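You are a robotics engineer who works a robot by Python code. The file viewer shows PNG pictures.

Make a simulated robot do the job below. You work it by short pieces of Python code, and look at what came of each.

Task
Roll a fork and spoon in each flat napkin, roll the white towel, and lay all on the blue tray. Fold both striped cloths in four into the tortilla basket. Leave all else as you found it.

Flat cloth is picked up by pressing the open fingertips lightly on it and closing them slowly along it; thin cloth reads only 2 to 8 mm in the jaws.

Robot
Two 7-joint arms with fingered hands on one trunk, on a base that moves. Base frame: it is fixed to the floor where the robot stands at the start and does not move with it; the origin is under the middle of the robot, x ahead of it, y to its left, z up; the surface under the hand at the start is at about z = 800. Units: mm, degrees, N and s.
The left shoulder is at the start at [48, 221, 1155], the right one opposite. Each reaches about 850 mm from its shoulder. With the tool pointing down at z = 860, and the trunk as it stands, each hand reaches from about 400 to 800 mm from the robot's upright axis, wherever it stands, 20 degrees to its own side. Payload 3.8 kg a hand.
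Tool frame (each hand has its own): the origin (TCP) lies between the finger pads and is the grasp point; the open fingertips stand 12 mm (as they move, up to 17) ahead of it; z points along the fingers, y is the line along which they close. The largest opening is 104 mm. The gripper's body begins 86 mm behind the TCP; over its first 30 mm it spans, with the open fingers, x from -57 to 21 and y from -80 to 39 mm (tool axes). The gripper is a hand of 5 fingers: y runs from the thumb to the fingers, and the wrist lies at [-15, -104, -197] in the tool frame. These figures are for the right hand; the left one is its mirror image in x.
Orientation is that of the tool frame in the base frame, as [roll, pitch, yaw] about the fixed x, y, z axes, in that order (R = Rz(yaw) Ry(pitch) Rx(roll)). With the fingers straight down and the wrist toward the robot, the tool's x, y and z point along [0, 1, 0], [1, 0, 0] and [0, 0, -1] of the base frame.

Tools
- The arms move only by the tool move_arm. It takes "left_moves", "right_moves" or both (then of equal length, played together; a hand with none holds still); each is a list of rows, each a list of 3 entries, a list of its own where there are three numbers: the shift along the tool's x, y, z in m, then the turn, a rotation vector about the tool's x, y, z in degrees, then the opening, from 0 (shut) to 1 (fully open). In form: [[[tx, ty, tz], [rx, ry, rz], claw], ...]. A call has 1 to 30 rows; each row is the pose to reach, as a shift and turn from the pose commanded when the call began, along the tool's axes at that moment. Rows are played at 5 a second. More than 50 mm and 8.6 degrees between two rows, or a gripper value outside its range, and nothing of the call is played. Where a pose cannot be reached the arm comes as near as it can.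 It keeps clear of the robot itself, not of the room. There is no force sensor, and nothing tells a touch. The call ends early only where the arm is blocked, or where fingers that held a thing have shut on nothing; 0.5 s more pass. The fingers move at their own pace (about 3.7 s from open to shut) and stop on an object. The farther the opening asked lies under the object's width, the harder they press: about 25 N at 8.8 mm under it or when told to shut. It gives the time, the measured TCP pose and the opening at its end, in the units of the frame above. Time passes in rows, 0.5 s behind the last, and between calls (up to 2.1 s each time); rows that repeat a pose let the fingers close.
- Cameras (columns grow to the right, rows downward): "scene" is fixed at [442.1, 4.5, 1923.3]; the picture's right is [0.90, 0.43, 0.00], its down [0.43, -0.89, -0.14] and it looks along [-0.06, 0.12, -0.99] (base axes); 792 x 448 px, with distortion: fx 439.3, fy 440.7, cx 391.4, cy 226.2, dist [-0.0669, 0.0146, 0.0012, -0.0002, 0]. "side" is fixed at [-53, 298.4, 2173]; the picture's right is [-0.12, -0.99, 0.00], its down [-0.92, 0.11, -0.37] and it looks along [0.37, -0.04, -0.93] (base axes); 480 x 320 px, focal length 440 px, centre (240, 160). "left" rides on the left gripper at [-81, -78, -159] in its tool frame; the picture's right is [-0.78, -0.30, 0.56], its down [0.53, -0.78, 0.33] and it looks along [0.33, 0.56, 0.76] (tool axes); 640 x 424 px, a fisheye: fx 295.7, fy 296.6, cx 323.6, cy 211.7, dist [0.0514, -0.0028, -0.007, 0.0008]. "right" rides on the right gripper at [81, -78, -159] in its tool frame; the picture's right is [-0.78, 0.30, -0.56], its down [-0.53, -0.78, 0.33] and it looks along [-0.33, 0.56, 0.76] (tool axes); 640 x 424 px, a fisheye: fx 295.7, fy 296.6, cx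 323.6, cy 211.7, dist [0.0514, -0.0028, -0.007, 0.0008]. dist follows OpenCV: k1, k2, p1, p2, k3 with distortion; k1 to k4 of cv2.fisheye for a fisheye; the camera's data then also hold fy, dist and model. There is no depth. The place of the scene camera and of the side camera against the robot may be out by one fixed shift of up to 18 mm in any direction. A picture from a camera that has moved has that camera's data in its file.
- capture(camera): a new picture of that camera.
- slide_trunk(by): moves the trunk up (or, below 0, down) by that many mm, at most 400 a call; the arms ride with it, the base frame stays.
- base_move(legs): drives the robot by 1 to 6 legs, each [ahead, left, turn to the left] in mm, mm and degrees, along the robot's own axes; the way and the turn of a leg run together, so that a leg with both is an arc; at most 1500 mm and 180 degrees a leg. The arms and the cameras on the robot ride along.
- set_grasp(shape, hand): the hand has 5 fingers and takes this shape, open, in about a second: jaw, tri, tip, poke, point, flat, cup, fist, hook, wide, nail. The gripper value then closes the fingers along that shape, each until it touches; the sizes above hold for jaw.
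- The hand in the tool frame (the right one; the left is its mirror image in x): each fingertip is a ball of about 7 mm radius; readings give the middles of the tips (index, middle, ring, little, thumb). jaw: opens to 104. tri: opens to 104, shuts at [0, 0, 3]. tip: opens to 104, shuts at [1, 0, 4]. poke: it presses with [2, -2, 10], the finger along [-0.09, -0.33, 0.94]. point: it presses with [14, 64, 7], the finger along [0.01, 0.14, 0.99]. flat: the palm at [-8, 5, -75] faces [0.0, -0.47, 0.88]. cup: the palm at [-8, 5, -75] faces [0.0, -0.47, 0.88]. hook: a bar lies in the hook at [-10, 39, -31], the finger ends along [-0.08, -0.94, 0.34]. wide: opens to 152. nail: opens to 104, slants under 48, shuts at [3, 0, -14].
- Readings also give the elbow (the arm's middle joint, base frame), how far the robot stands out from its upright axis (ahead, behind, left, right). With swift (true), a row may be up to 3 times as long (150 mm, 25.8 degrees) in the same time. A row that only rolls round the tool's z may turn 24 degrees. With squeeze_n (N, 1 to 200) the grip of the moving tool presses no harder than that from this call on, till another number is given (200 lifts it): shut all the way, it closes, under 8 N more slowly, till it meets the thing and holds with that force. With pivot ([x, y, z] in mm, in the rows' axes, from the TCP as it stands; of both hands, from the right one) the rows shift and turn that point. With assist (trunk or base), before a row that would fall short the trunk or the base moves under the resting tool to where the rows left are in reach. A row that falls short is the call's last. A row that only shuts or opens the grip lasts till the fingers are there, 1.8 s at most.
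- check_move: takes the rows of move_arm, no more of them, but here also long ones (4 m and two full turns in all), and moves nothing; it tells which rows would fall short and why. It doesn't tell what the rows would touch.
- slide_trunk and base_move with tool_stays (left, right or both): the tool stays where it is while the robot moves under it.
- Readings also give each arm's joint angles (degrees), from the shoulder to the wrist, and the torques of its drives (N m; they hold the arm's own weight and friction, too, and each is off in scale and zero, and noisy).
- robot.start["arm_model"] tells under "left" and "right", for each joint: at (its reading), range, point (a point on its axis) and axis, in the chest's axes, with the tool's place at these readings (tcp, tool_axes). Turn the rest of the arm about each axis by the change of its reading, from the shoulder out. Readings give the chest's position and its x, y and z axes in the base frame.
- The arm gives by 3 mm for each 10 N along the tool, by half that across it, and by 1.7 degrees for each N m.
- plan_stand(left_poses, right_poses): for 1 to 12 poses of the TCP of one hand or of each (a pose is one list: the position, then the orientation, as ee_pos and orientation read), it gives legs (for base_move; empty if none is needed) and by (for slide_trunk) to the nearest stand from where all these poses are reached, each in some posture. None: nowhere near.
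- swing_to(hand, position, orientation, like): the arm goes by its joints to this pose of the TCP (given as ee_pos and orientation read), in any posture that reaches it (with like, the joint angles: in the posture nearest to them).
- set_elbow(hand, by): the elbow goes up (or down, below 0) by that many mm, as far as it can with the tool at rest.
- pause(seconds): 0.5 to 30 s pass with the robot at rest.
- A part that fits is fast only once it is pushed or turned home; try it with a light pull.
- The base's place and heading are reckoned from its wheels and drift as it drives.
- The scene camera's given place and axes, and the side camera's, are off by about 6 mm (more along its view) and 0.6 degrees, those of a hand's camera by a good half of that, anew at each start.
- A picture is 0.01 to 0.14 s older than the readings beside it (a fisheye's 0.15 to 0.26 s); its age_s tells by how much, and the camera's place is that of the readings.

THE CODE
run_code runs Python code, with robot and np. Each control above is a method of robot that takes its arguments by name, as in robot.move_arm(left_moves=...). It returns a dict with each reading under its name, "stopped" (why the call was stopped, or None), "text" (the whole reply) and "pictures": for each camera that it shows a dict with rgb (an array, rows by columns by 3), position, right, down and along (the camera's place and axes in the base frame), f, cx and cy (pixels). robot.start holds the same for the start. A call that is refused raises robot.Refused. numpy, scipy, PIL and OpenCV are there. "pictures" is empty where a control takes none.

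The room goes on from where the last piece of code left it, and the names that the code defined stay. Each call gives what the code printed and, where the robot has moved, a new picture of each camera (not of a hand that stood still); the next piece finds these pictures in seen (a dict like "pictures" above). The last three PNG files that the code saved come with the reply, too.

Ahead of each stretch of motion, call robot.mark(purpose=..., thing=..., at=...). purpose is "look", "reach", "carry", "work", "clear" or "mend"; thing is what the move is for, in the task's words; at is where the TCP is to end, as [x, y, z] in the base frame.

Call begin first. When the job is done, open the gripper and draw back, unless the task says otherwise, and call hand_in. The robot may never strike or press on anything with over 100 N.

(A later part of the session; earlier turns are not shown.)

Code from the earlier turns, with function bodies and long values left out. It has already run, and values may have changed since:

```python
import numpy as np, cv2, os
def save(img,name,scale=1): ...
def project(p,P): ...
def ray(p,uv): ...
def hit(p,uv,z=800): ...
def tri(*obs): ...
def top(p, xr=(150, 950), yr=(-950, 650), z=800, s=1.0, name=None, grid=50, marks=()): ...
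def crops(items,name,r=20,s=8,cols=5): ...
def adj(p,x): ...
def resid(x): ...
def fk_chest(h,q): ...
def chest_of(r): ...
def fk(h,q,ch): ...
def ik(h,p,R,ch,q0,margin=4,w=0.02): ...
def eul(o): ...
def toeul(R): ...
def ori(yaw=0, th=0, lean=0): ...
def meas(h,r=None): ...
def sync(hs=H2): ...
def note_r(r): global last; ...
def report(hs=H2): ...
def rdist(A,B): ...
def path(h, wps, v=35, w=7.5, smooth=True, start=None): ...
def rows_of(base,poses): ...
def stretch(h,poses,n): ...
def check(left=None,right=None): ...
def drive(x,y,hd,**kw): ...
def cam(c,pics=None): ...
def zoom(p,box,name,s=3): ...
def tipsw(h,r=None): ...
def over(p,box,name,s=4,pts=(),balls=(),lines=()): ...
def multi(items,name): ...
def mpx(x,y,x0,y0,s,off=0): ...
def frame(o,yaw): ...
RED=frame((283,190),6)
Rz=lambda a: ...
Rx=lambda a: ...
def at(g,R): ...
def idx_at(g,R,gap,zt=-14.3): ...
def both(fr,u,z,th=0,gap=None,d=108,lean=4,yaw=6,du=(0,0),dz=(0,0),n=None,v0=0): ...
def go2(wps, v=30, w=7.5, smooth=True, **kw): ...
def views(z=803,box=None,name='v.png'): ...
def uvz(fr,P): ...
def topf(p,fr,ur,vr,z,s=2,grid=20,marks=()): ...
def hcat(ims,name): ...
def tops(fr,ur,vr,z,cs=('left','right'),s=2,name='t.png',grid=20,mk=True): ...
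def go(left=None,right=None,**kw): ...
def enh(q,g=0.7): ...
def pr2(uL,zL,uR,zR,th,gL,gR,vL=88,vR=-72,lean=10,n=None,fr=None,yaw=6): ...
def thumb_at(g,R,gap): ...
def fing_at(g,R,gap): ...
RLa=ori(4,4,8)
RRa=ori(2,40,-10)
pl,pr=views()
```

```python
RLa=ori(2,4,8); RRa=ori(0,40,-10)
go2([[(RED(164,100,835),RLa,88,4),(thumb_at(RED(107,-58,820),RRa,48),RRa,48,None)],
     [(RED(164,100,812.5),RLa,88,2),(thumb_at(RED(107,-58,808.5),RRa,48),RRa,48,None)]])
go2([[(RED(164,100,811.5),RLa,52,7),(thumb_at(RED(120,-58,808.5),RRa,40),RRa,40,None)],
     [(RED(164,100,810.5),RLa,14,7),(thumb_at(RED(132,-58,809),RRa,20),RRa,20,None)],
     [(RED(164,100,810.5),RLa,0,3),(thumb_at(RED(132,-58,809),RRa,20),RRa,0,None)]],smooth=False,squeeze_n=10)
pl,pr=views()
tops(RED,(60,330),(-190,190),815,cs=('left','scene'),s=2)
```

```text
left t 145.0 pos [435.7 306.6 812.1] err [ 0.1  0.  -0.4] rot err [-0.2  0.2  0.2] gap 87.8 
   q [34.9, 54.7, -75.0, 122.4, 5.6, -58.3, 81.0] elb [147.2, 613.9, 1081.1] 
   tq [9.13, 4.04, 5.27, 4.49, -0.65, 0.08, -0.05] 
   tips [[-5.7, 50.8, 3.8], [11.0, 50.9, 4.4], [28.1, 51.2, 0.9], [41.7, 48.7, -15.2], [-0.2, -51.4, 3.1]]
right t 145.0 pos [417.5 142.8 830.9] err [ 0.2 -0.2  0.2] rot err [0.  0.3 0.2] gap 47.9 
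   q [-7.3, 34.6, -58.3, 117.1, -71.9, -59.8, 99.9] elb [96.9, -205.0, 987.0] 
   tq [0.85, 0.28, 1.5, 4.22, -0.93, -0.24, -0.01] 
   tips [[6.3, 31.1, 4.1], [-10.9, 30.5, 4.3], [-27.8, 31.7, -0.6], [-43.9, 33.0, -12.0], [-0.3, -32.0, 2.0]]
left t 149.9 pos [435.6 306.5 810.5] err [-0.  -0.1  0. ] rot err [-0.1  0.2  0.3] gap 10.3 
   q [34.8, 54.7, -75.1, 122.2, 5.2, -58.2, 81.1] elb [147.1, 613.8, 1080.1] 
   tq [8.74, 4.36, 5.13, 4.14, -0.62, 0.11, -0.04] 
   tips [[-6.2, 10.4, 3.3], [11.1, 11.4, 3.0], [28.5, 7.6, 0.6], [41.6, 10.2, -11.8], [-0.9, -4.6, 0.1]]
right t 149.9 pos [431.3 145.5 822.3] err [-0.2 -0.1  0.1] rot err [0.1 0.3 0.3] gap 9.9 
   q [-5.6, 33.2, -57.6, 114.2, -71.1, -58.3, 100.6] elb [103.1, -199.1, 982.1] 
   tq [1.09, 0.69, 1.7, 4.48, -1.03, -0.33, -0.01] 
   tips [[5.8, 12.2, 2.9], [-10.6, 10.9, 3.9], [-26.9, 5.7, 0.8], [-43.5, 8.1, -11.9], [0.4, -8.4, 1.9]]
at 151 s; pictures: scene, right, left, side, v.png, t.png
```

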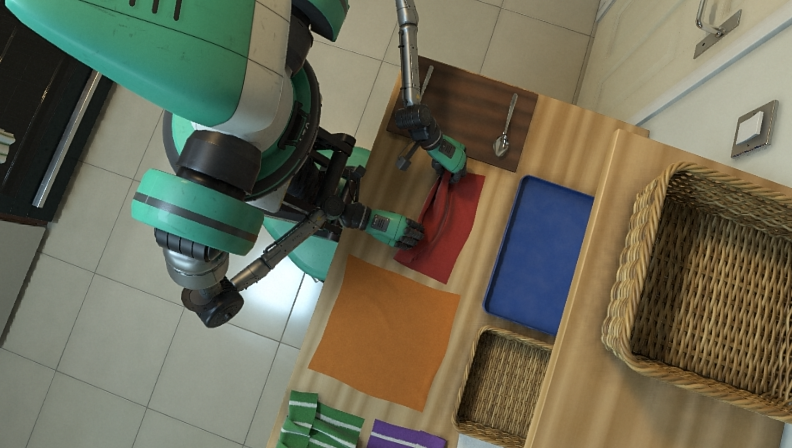

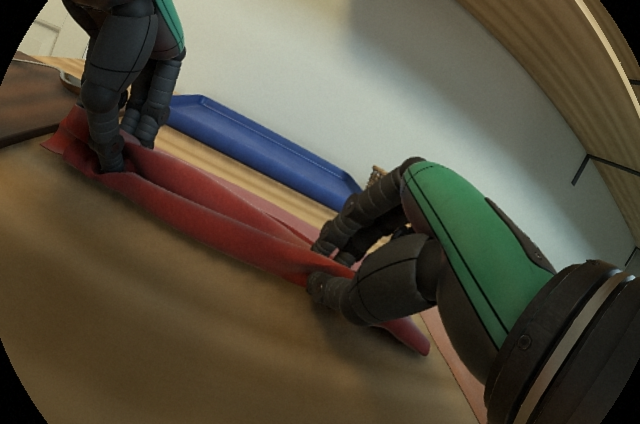

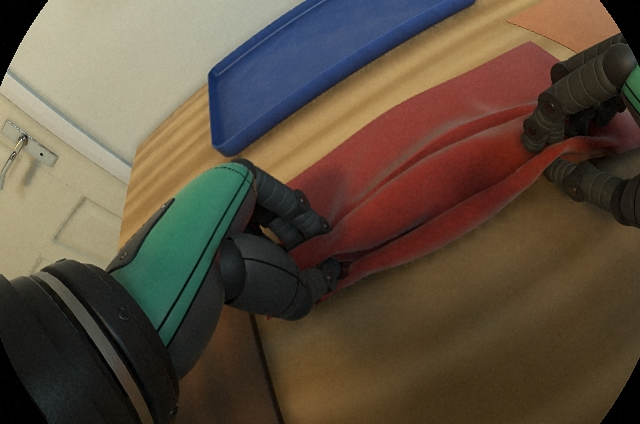

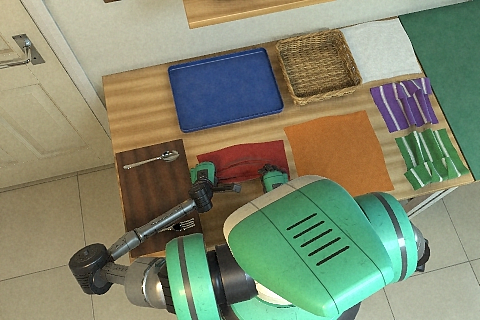

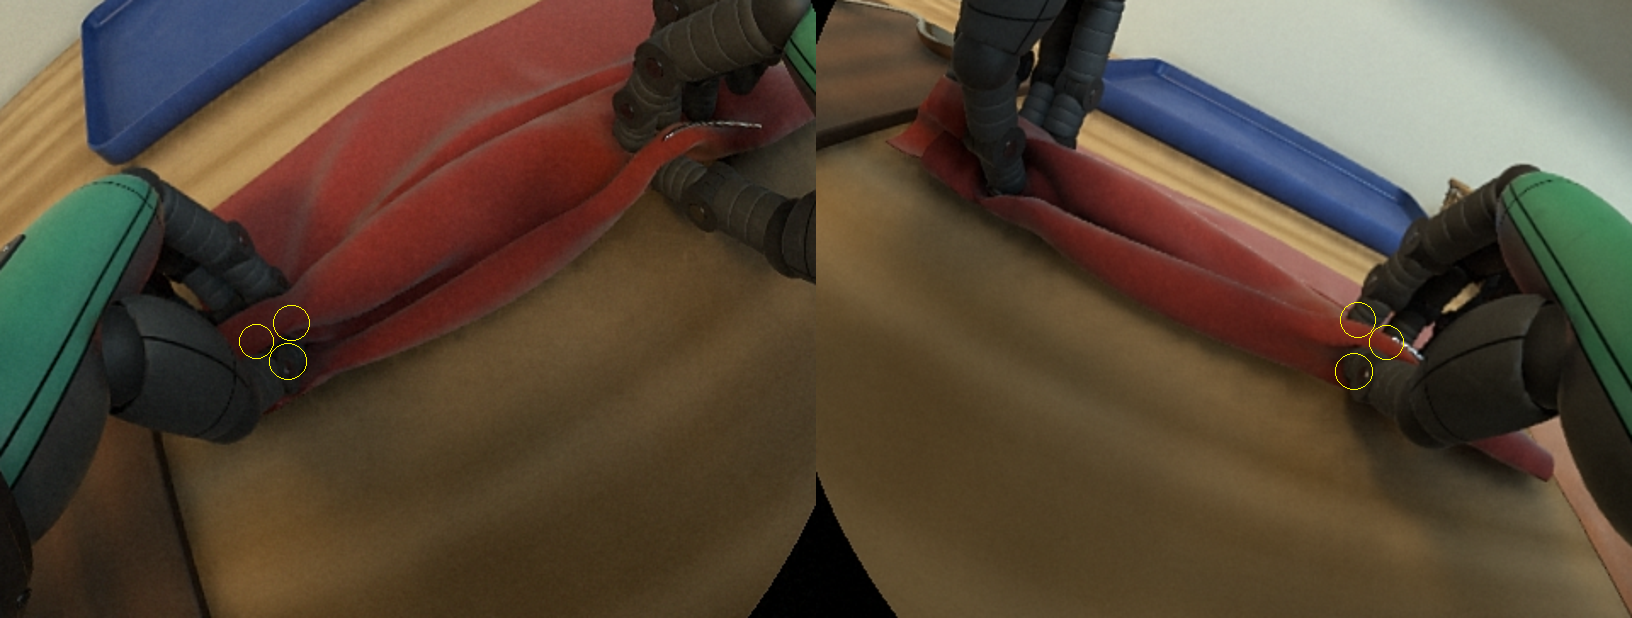

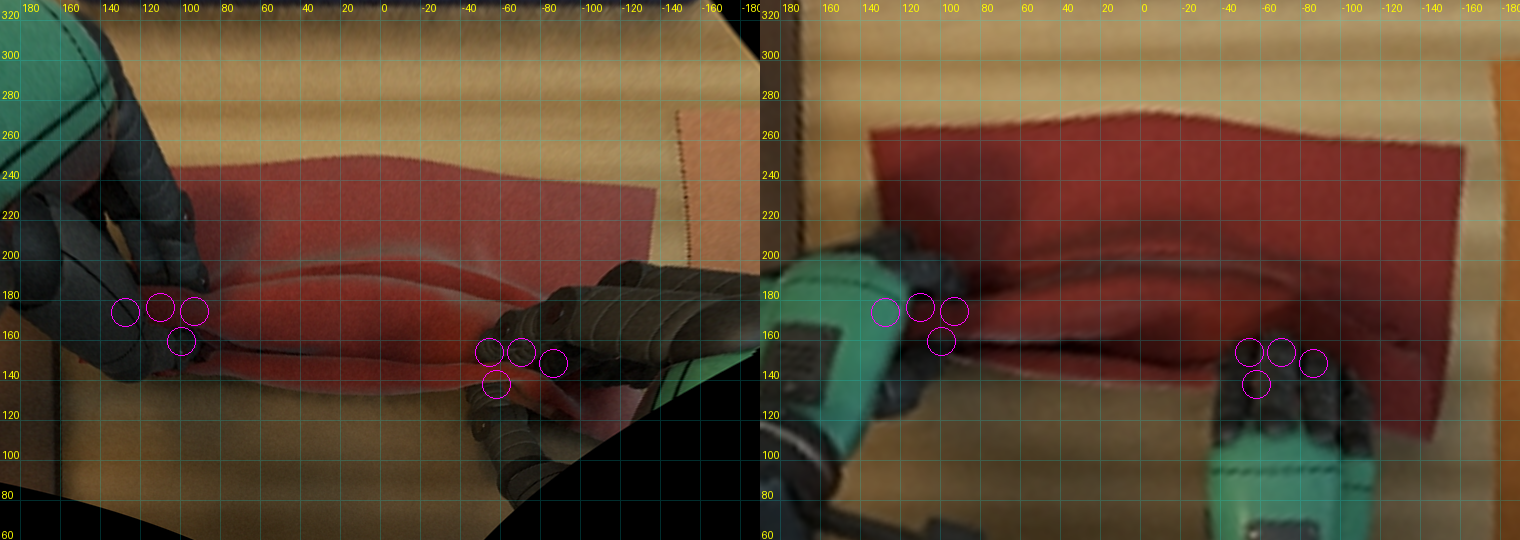

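```python
robot.mark(purpose='work',thing='red napkin',at=RED(216,100,828).round().tolist())
def P2h(uL,zL,tL,uR,zR,tR,gL=0,gR=0,n=None,vL=100,vR=-58,yL=2,yR=0,lL=8,lR=10,fr=None):
    fr=fr or RED
    return [(fr(uL,vL,zL),ori(yL,tL,lL),gL,n),(fr(uR,vR,zR),ori(yR,tR,-lR),gR,n)]
go2([P2h(168,826,-8,154,844,18,n=3),P2h(184,842,-26,178,856,-12,n=4),P2h(204,842,-42,204,848,-36,n=4),P2h(216,830,-50,218,832,-50,n=3)],squeeze_n=10)
pl,pr=views()
tops(RED,(60,330),(-190,190),815,cs=('left','right'),s=2)
tops(RED,(60,330),(-190,190),812,cs=('scene','side'),s=2,name='t2.png')
```

```text
left t 155.0 pos [487.9 312.  830.1] err [ 0.5 -0.   0.1] rot err [ 0.2  0.2 -0.1] gap 9.5 
   q [58.8, 26.4, -70.0, 69.1, 72.9, -89.1, 39.7] elb [283.0, 511.0, 1094.0] 
   tq [15.9, 1.33, 5.82, 2.88, 0.14, -0.13, 0.01] 
   tips [[-6.2, 10.4, 3.3], [11.1, 11.4, 3.0], [28.5, 6.8, 0.2], [42.0, 9.1, -11.4], [-0.9, -4.6, 0.1]]
right t 155.0 pos [505.6 155.6 832.2] err [-0.3  0.5  0.2] rot err [ 0.1 -0.2 -0. ] gap 0.0 
   q [41.7, 12.5, -39.5, 70.7, 46.1, -100.3, 46.3] elb [314.0, -81.0, 1027.9] 
   tq [10.59, -1.02, 4.84, 3.4, -0.1, -0.26, 0.06] 
   tips [[6.1, 3.5, 2.6], [-11.5, 4.1, 5.3], [-28.2, 0.2, -0.5], [-43.3, 1.5, -11.1], [-0.2, -13.2, 3.8]]
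at 155 s; pictures: scene, right, left, side, v.png, t.png, t2.png
```

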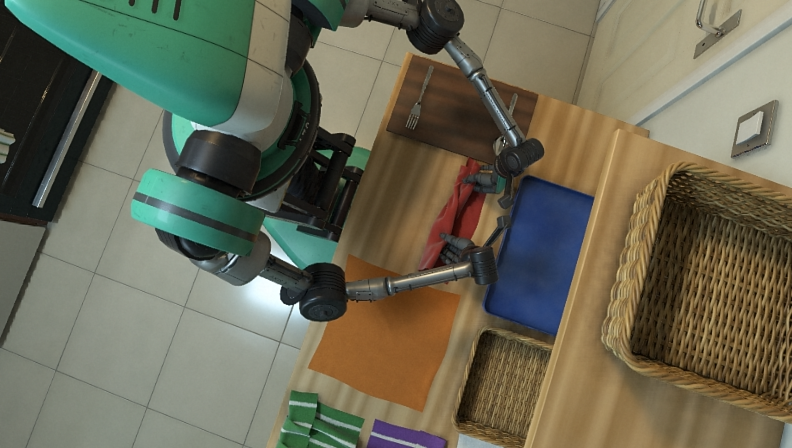

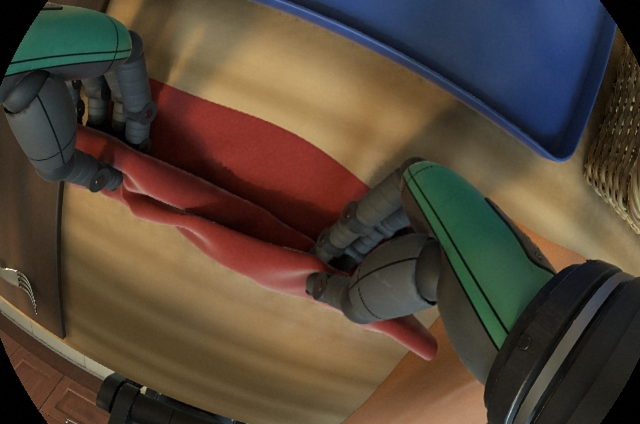

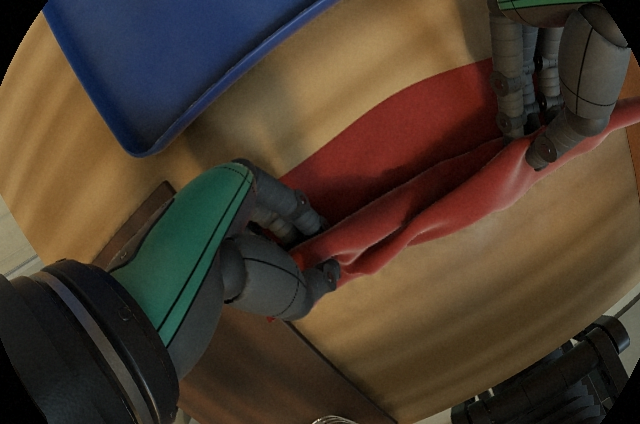

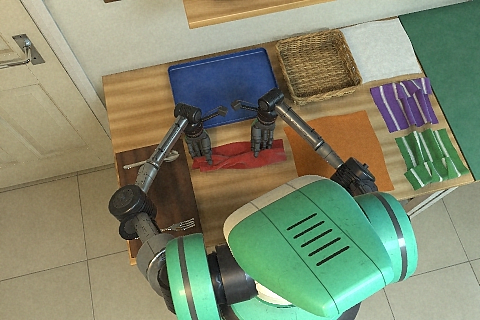

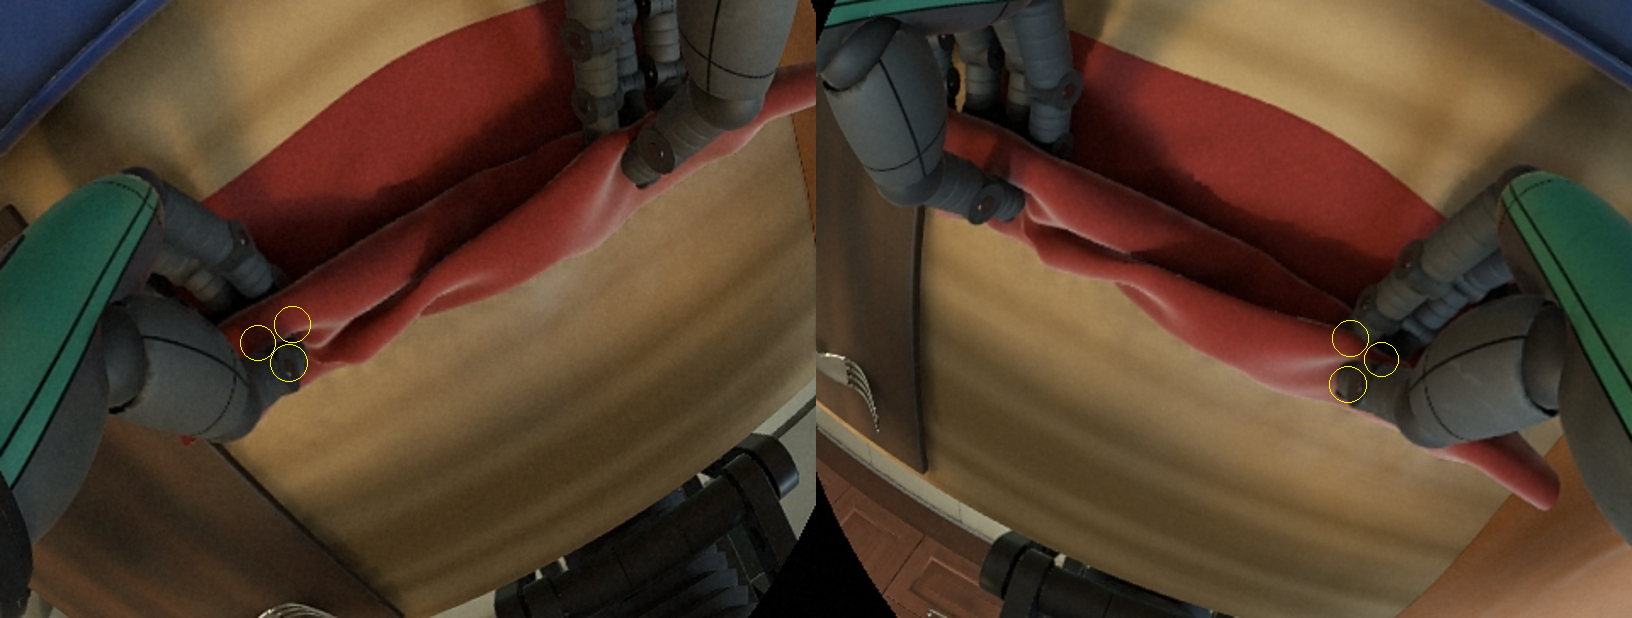

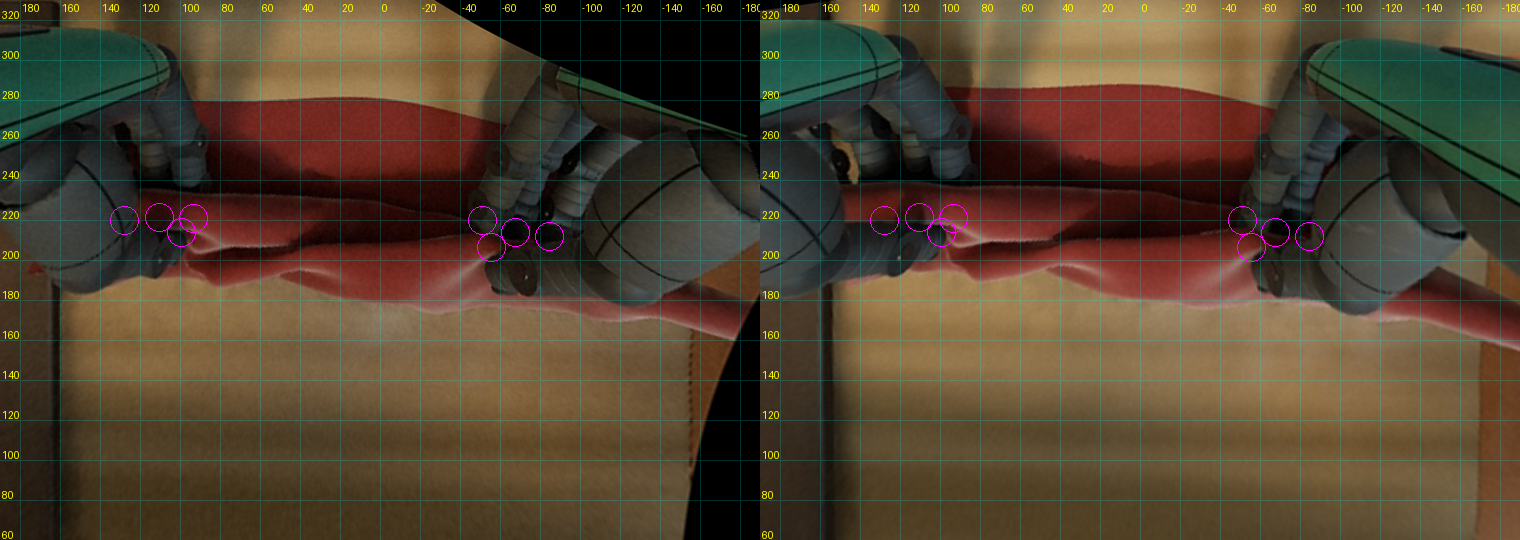

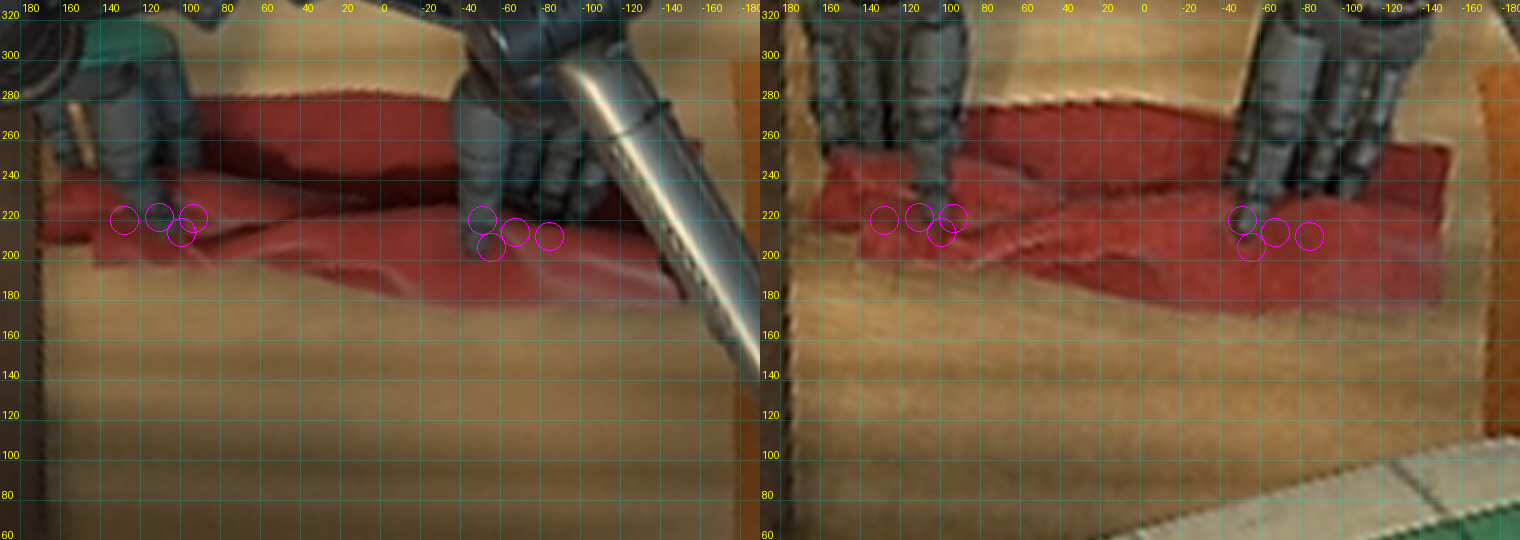

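```python
robot.mark(purpose='mend',thing='red napkin',at=RED(160,100,820).round().tolist())
go2([P2h(196,836,-34,192,846,-28,n=3),P2h(170,830,-12,156,842,0,n=4),P2h(158,818,0,134,824,14,n=3),P2h(158,819,0,134,828,14,gL=36,gR=36,n=7),
     P2h(175,860,0,165,866,6,gL=36,gR=36,n=3,vL=100,vR=-80,lR=8),P2h(245,850,0,238,850,0,gL=30,gR=30,n=4,vL=98,vR=-115,yL=3,yR=3,lL=4,lR=4)])
pl,pr=views()
tops(RED,(60,330),(-190,190),803,cs=('left','right'),s=2)
```

```text
left t 162.2 pos [517.  313.  850.1] err [ 0.6 -0.1  0.1] rot err [-0.1 -0.  -0.2] gap 30.8 
   q [48.6, 46.4, -72.9, 111.2, 24.2, -64.4, 68.3] elb [205.9, 591.2, 1090.0] 
   tq [11.88, 2.28, 6.8, 2.85, -0.67, 0.13, -0.02] 
   tips [[-6.0, 22.1, 3.7], [11.0, 23.2, 3.9], [27.7, 23.6, 0.7], [41.6, 24.9, -12.0], [0.3, -22.8, 2.9]]
right t 162.2 pos [532.  100.3 850.3] err [ 0.3 -0.2  0.3] rot err [-0.   0.2 -0.2] gap 29.6 
   q [24.8, 36.2, -46.7, 113.2, 12.5, -75.2, 57.7] elb [239.0, -200.2, 1016.0] 
   tq [7.49, 2.0, 6.48, 3.08, -0.73, 0.14, 0.03] 
   tips [[5.9, 22.2, 4.6], [-11.4, 22.3, 3.5], [-28.1, 22.2, -0.1], [-42.2, 25.4, -12.0], [-0.1, -23.0, 2.8]]
at 162 s; pictures: scene, right, left, side, v.png, t.png
```

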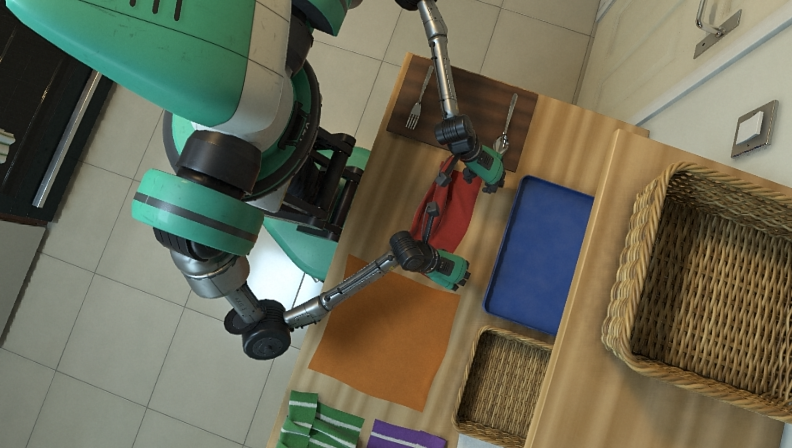

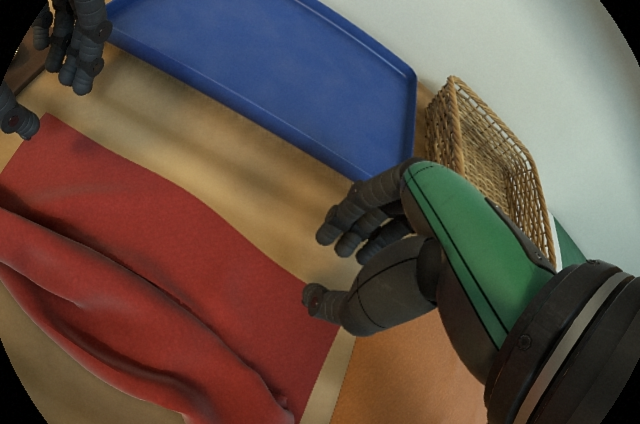

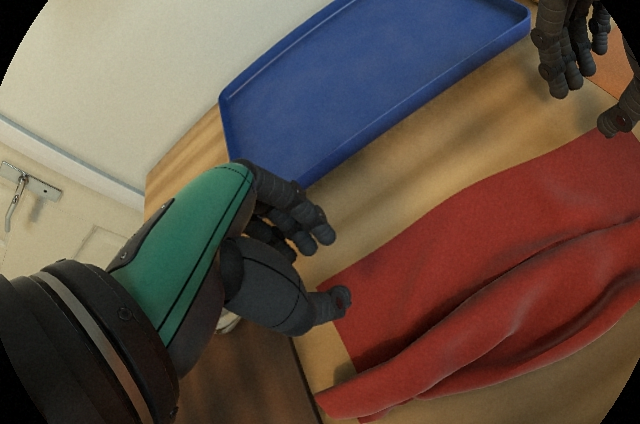

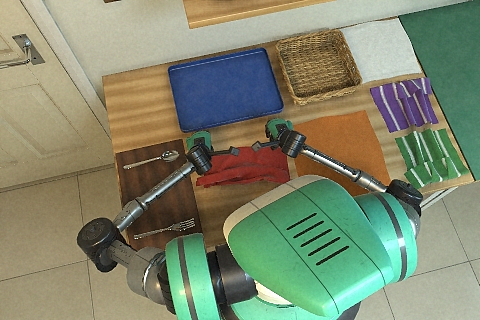

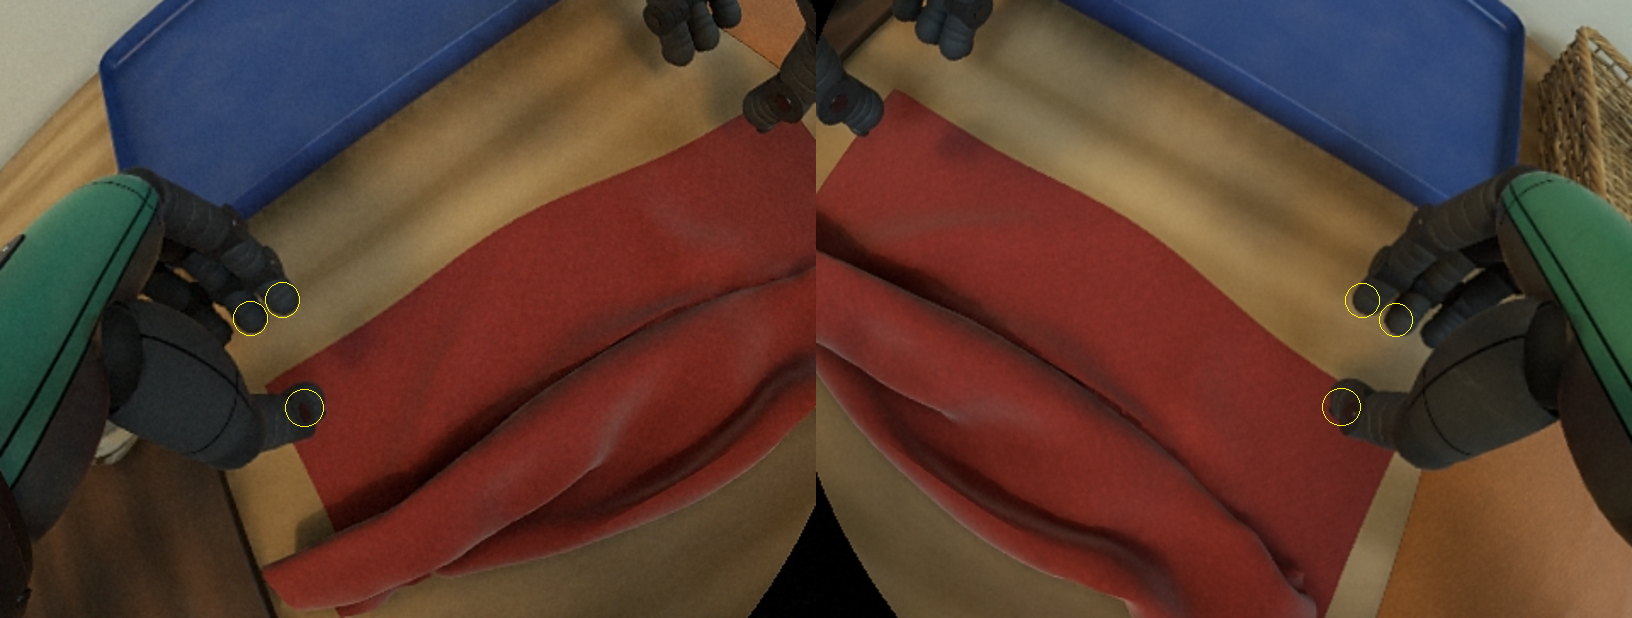

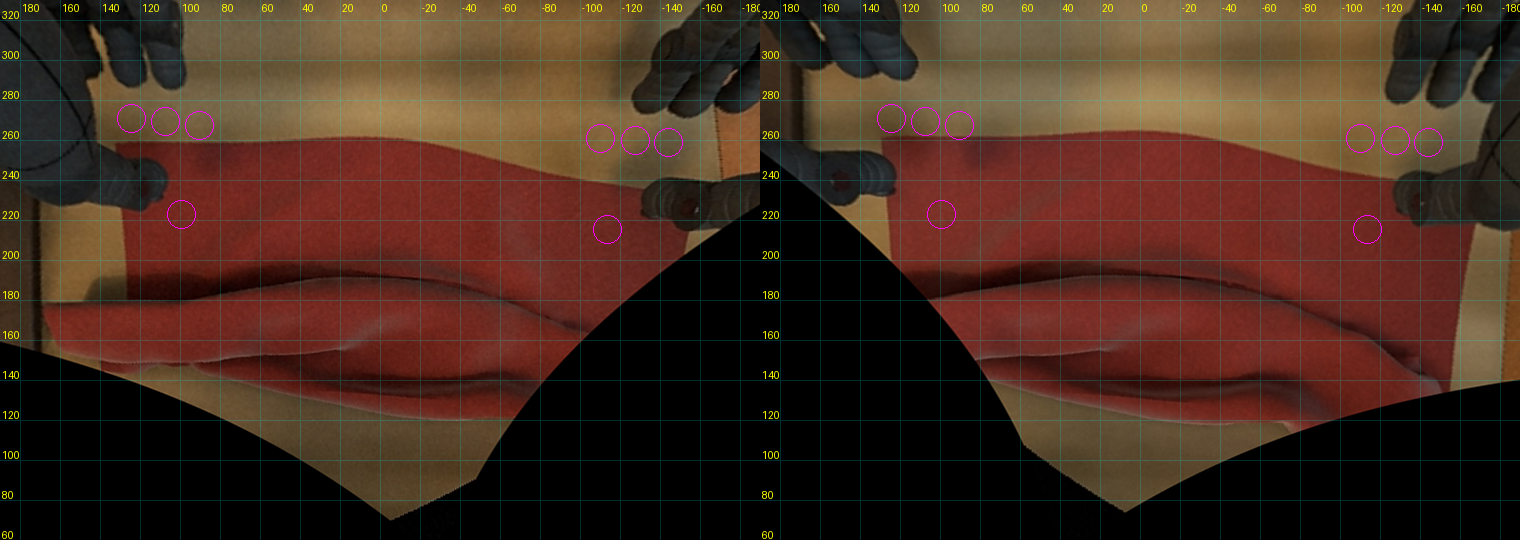

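```python
def Q(uL,zL,uR,zR,th=0,g=0,n=None,vL=92,vR=-118,yL=2,yR=0,lean=4,fr=None):
    return P2h(uL,zL,th,uR,zR,th,g,g,n,vL,vR,yL,yR,lean,lean,fr)
robot.mark(purpose='mend',thing='red napkin',at=RED(221,92,808).round().tolist())
go2([Q(235,820,215,821,1,30,n=2),Q(235,807.5,215,809,1,30,n=3)])
go2([Q(221,807.5,201,809,1,0,n=8),Q(221,807.5,201,809,1,0,n=2)],smooth=False,squeeze_n=20)
pl,pr=views()
```

```text
left t 163.6 pos [507.4 305.7 809.9] err [ 0.3 -0.4  2.4] rot err [-0.2 -0.  -0. ] gap 31.2 
   q [45.3, 44.9, -76.0, 108.1, 17.6, -59.9, 71.5] elb [199.9, 583.9, 1075.9] 
   tq [10.08, 2.66, 4.58, 3.01, -0.15, 0.03, -0.07] 
   tips [[-6.0, 22.1, 3.7], [10.6, 22.4, 4.4], [27.7, 23.6, 0.7], [41.6, 24.9, -12.0], [0.3, -22.8, 2.9]]
right t 163.6 pos [509.8  95.7 812.2] err [0.6 0.6 3.2] rot err [0. 0. 0.] gap 30.8 
   q [18.8, 36.5, -48.4, 112.9, 4.4, -71.7, 63.6] elb [214.0, -204.1, 1006.0] 
   tq [4.16, 2.57, 3.53, 1.49, -0.28, -0.18, -0.03] 
   tips [[5.9, 22.2, 4.6], [-11.4, 22.3, 3.5], [-28.1, 22.2, -0.1], [-42.2, 25.4, -12.0], [-0.1, -23.0, 2.8]]
left t 166.1 pos [493.7 303.9 809.1] err [ 0.5 -0.7  1.6] rot err [-0.2 -0.  -0. ] gap 3.8 
   q [43.9, 46.0, -76.1, 110.6, 15.9, -60.8, 72.8] elb [193.9, 586.8, 1075.1] 
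   tq [9.58, 3.36, 4.65, 2.57, -0.31, -0.23, -0.05] 
   tips [[-7.1, 7.2, 3.5], [10.7, 6.3, 1.6], [27.6, 2.5, 0.0], [43.4, 4.8, -11.9], [0.1, 3.1, -2.2]]
right t 166.1 pos [495.6  94.  811. ] err [0.4 0.3 2. ] rot err [0. 0. 0.] gap 5.3 
   q [16.9, 37.6, -48.6, 115.4, 3.1, -72.2, 64.7] elb [205.9, -208.8, 1005.9] 
   tq [4.19, 3.83, 4.34, 2.04, -0.46, -0.32, -0.06] 
   tips [[7.7, 9.1, 3.5], [-11.1, 7.3, 1.3], [-27.9, 6.2, 0.1], [-42.7, 7.7, -12.4], [-0.2, 4.3, -2.6]]
at 166 s; pictures: scene, right, left, side, v.png
```

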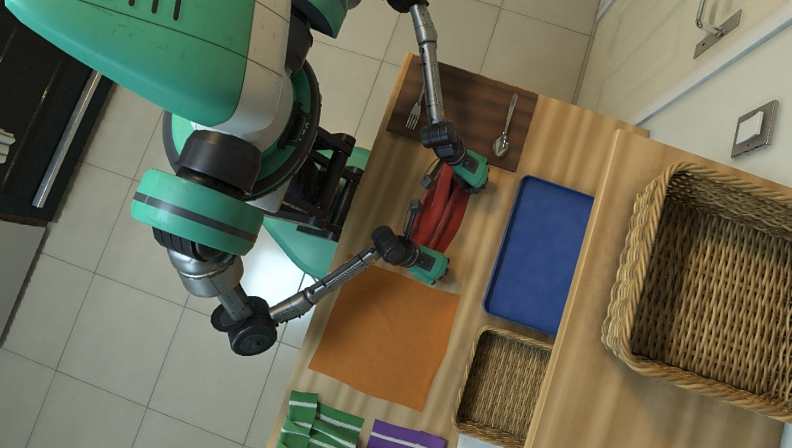

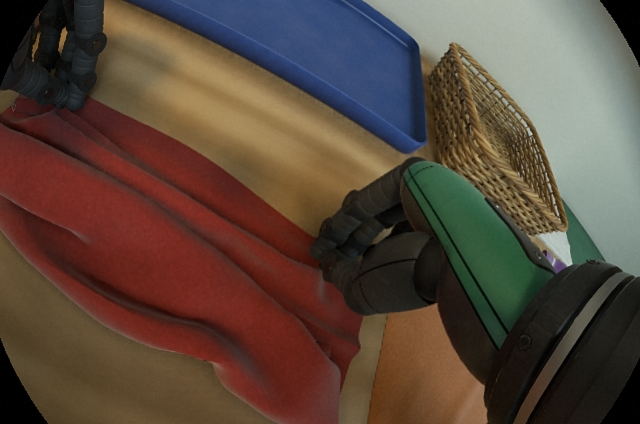

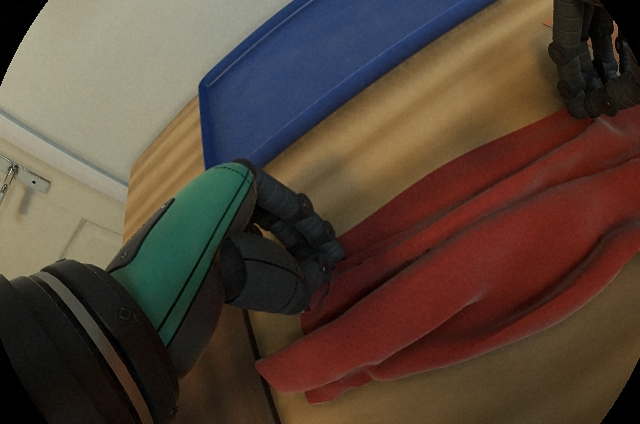

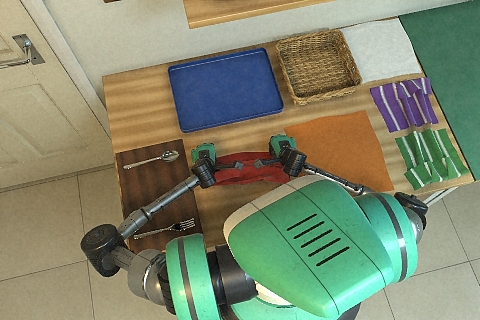

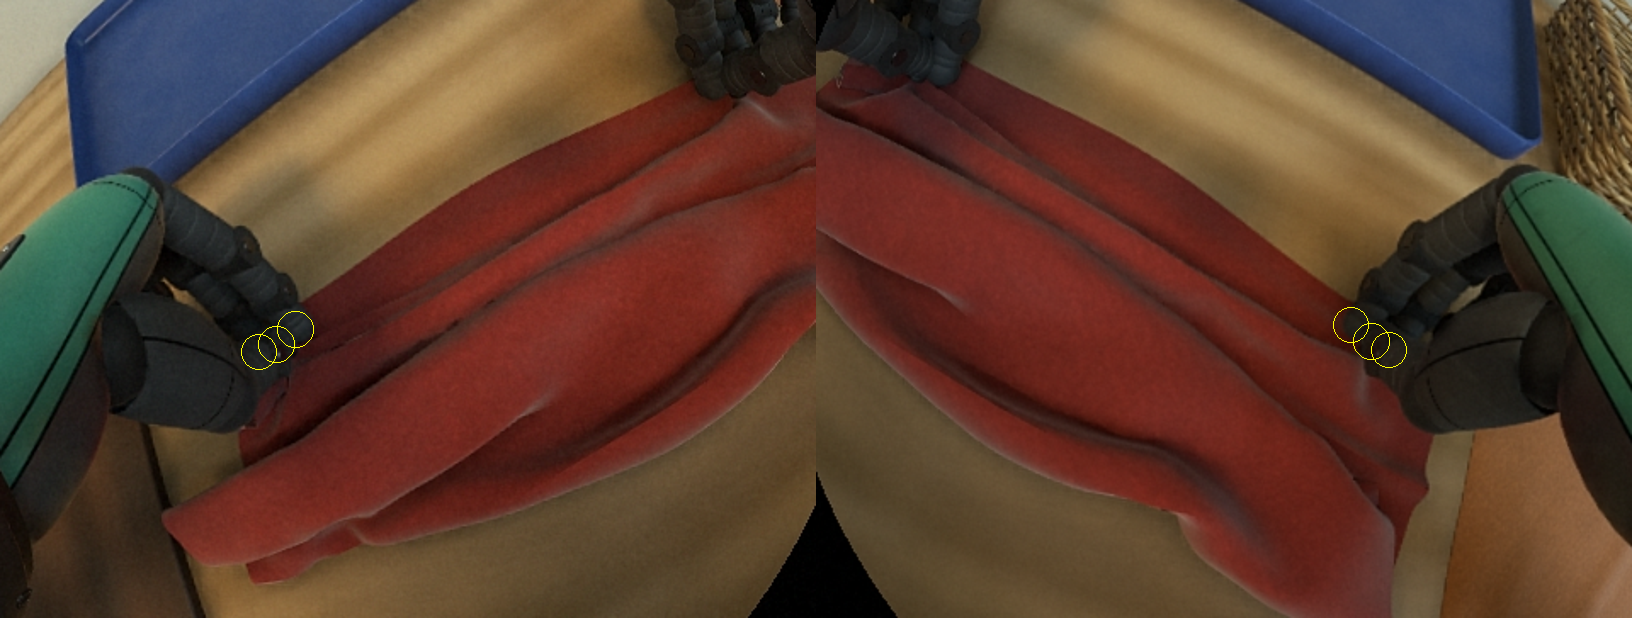

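```python
tops(RED,(60,300),(-190,190),807,cs=('left','right'),s=2)
multi([(enh(pl),(230,200,400,350),4.5),(enh(pr),(240,200,410,350),4.5)],'m.png')
```

```text
at 166 s; pictures: t.png, m.png
```

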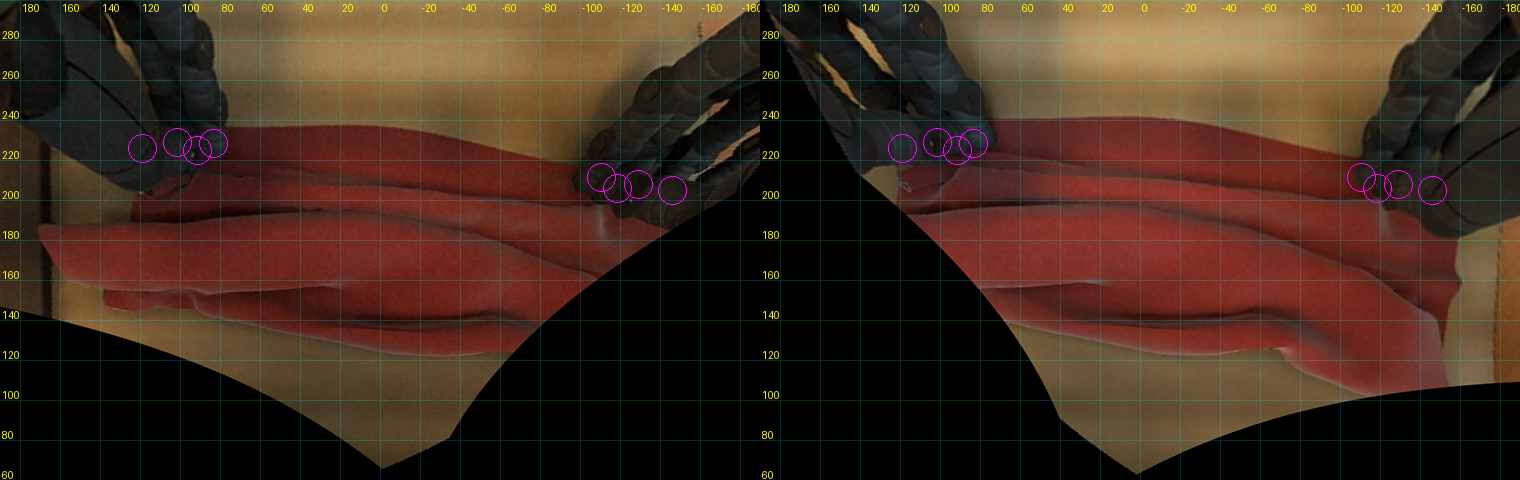

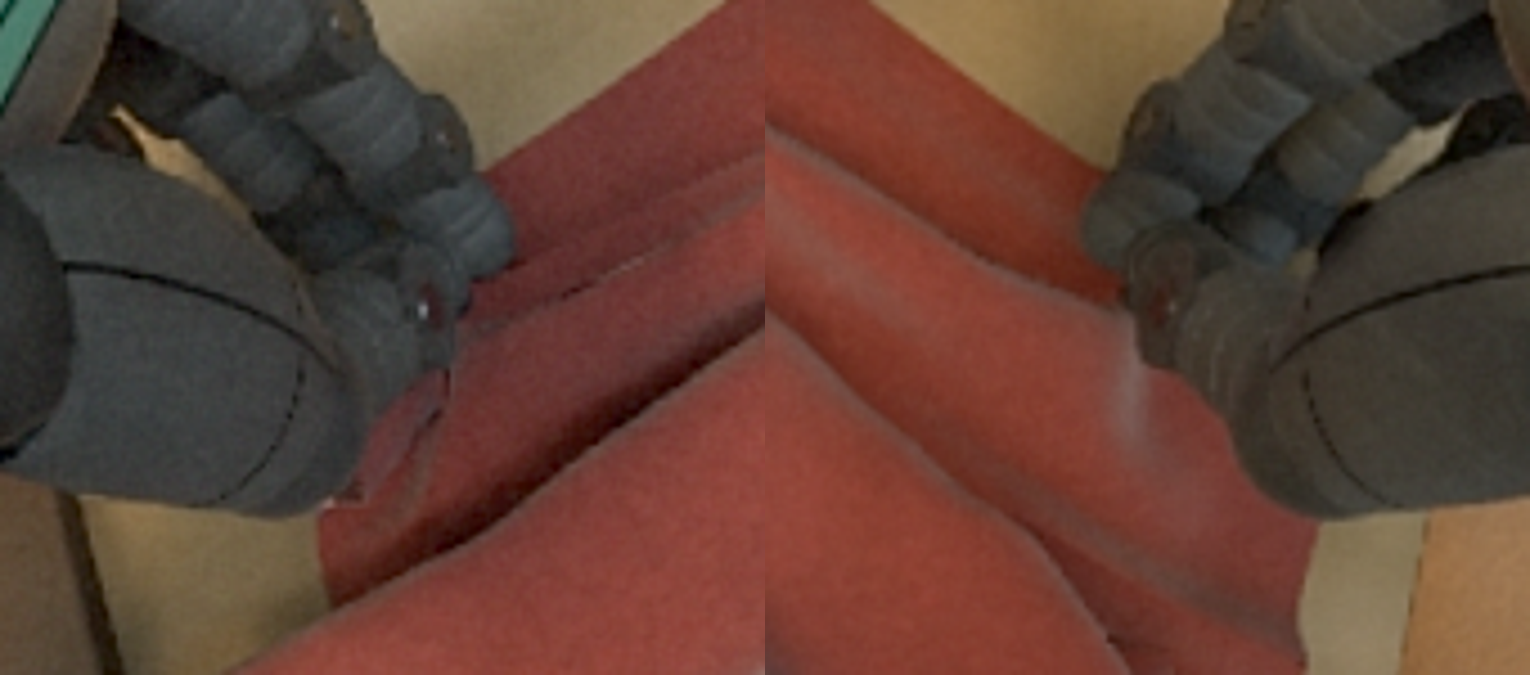

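```python
go2([Q(224,808.5,206,810,-2,6,n=1),Q(283,808.5,283,810,-2,30,n=9,vL=98,vR=-112,yL=6,yR=6)],smooth=False)
pl,pr=views()
tops(RED,(100,340),(-190,190),804,cs=('left','right'),s=2)
```

```text
left t 168.6 pos [553.6 316.9 810.4] err [-0.6 -0.1  1.9] rot err [ 0.2 -0.2 -0.2] gap 29.3 
   q [49.7, 39.4, -74.4, 97.2, 25.0, -60.4, 67.4] elb [227.0, 564.0, 1076.9] 
   tq [11.28, 2.43, 5.18, 2.21, -0.4, 0.03, 0.01] 
   tips [[-6.0, 22.0, 4.4], [11.3, 23.1, 3.9], [28.2, 22.8, 1.1], [43.0, 25.6, -11.8], [0.0, -22.1, 2.8]]
right t 168.6 pos [575.9 108.3 812.9] err [-0.3  0.1  2.9] rot err [ 0.  -0.2 -0.2] gap 30.4 
   q [29.9, 31.0, -48.2, 97.8, 16.3, -66.8, 50.9] elb [261.2, -173.9, 1014.0] 
   tq [5.93, 2.26, 4.46, 1.57, -0.45, -0.12, 0.0] 
   tips [[5.6, 21.2, 3.6], [-10.4, 23.9, 3.3], [-28.4, 22.9, -0.5], [-43.6, 23.4, -11.4], [-0.4, -23.3, 3.1]]
at 169 s; pictures: scene, right, left, side, v.png, t.png
```

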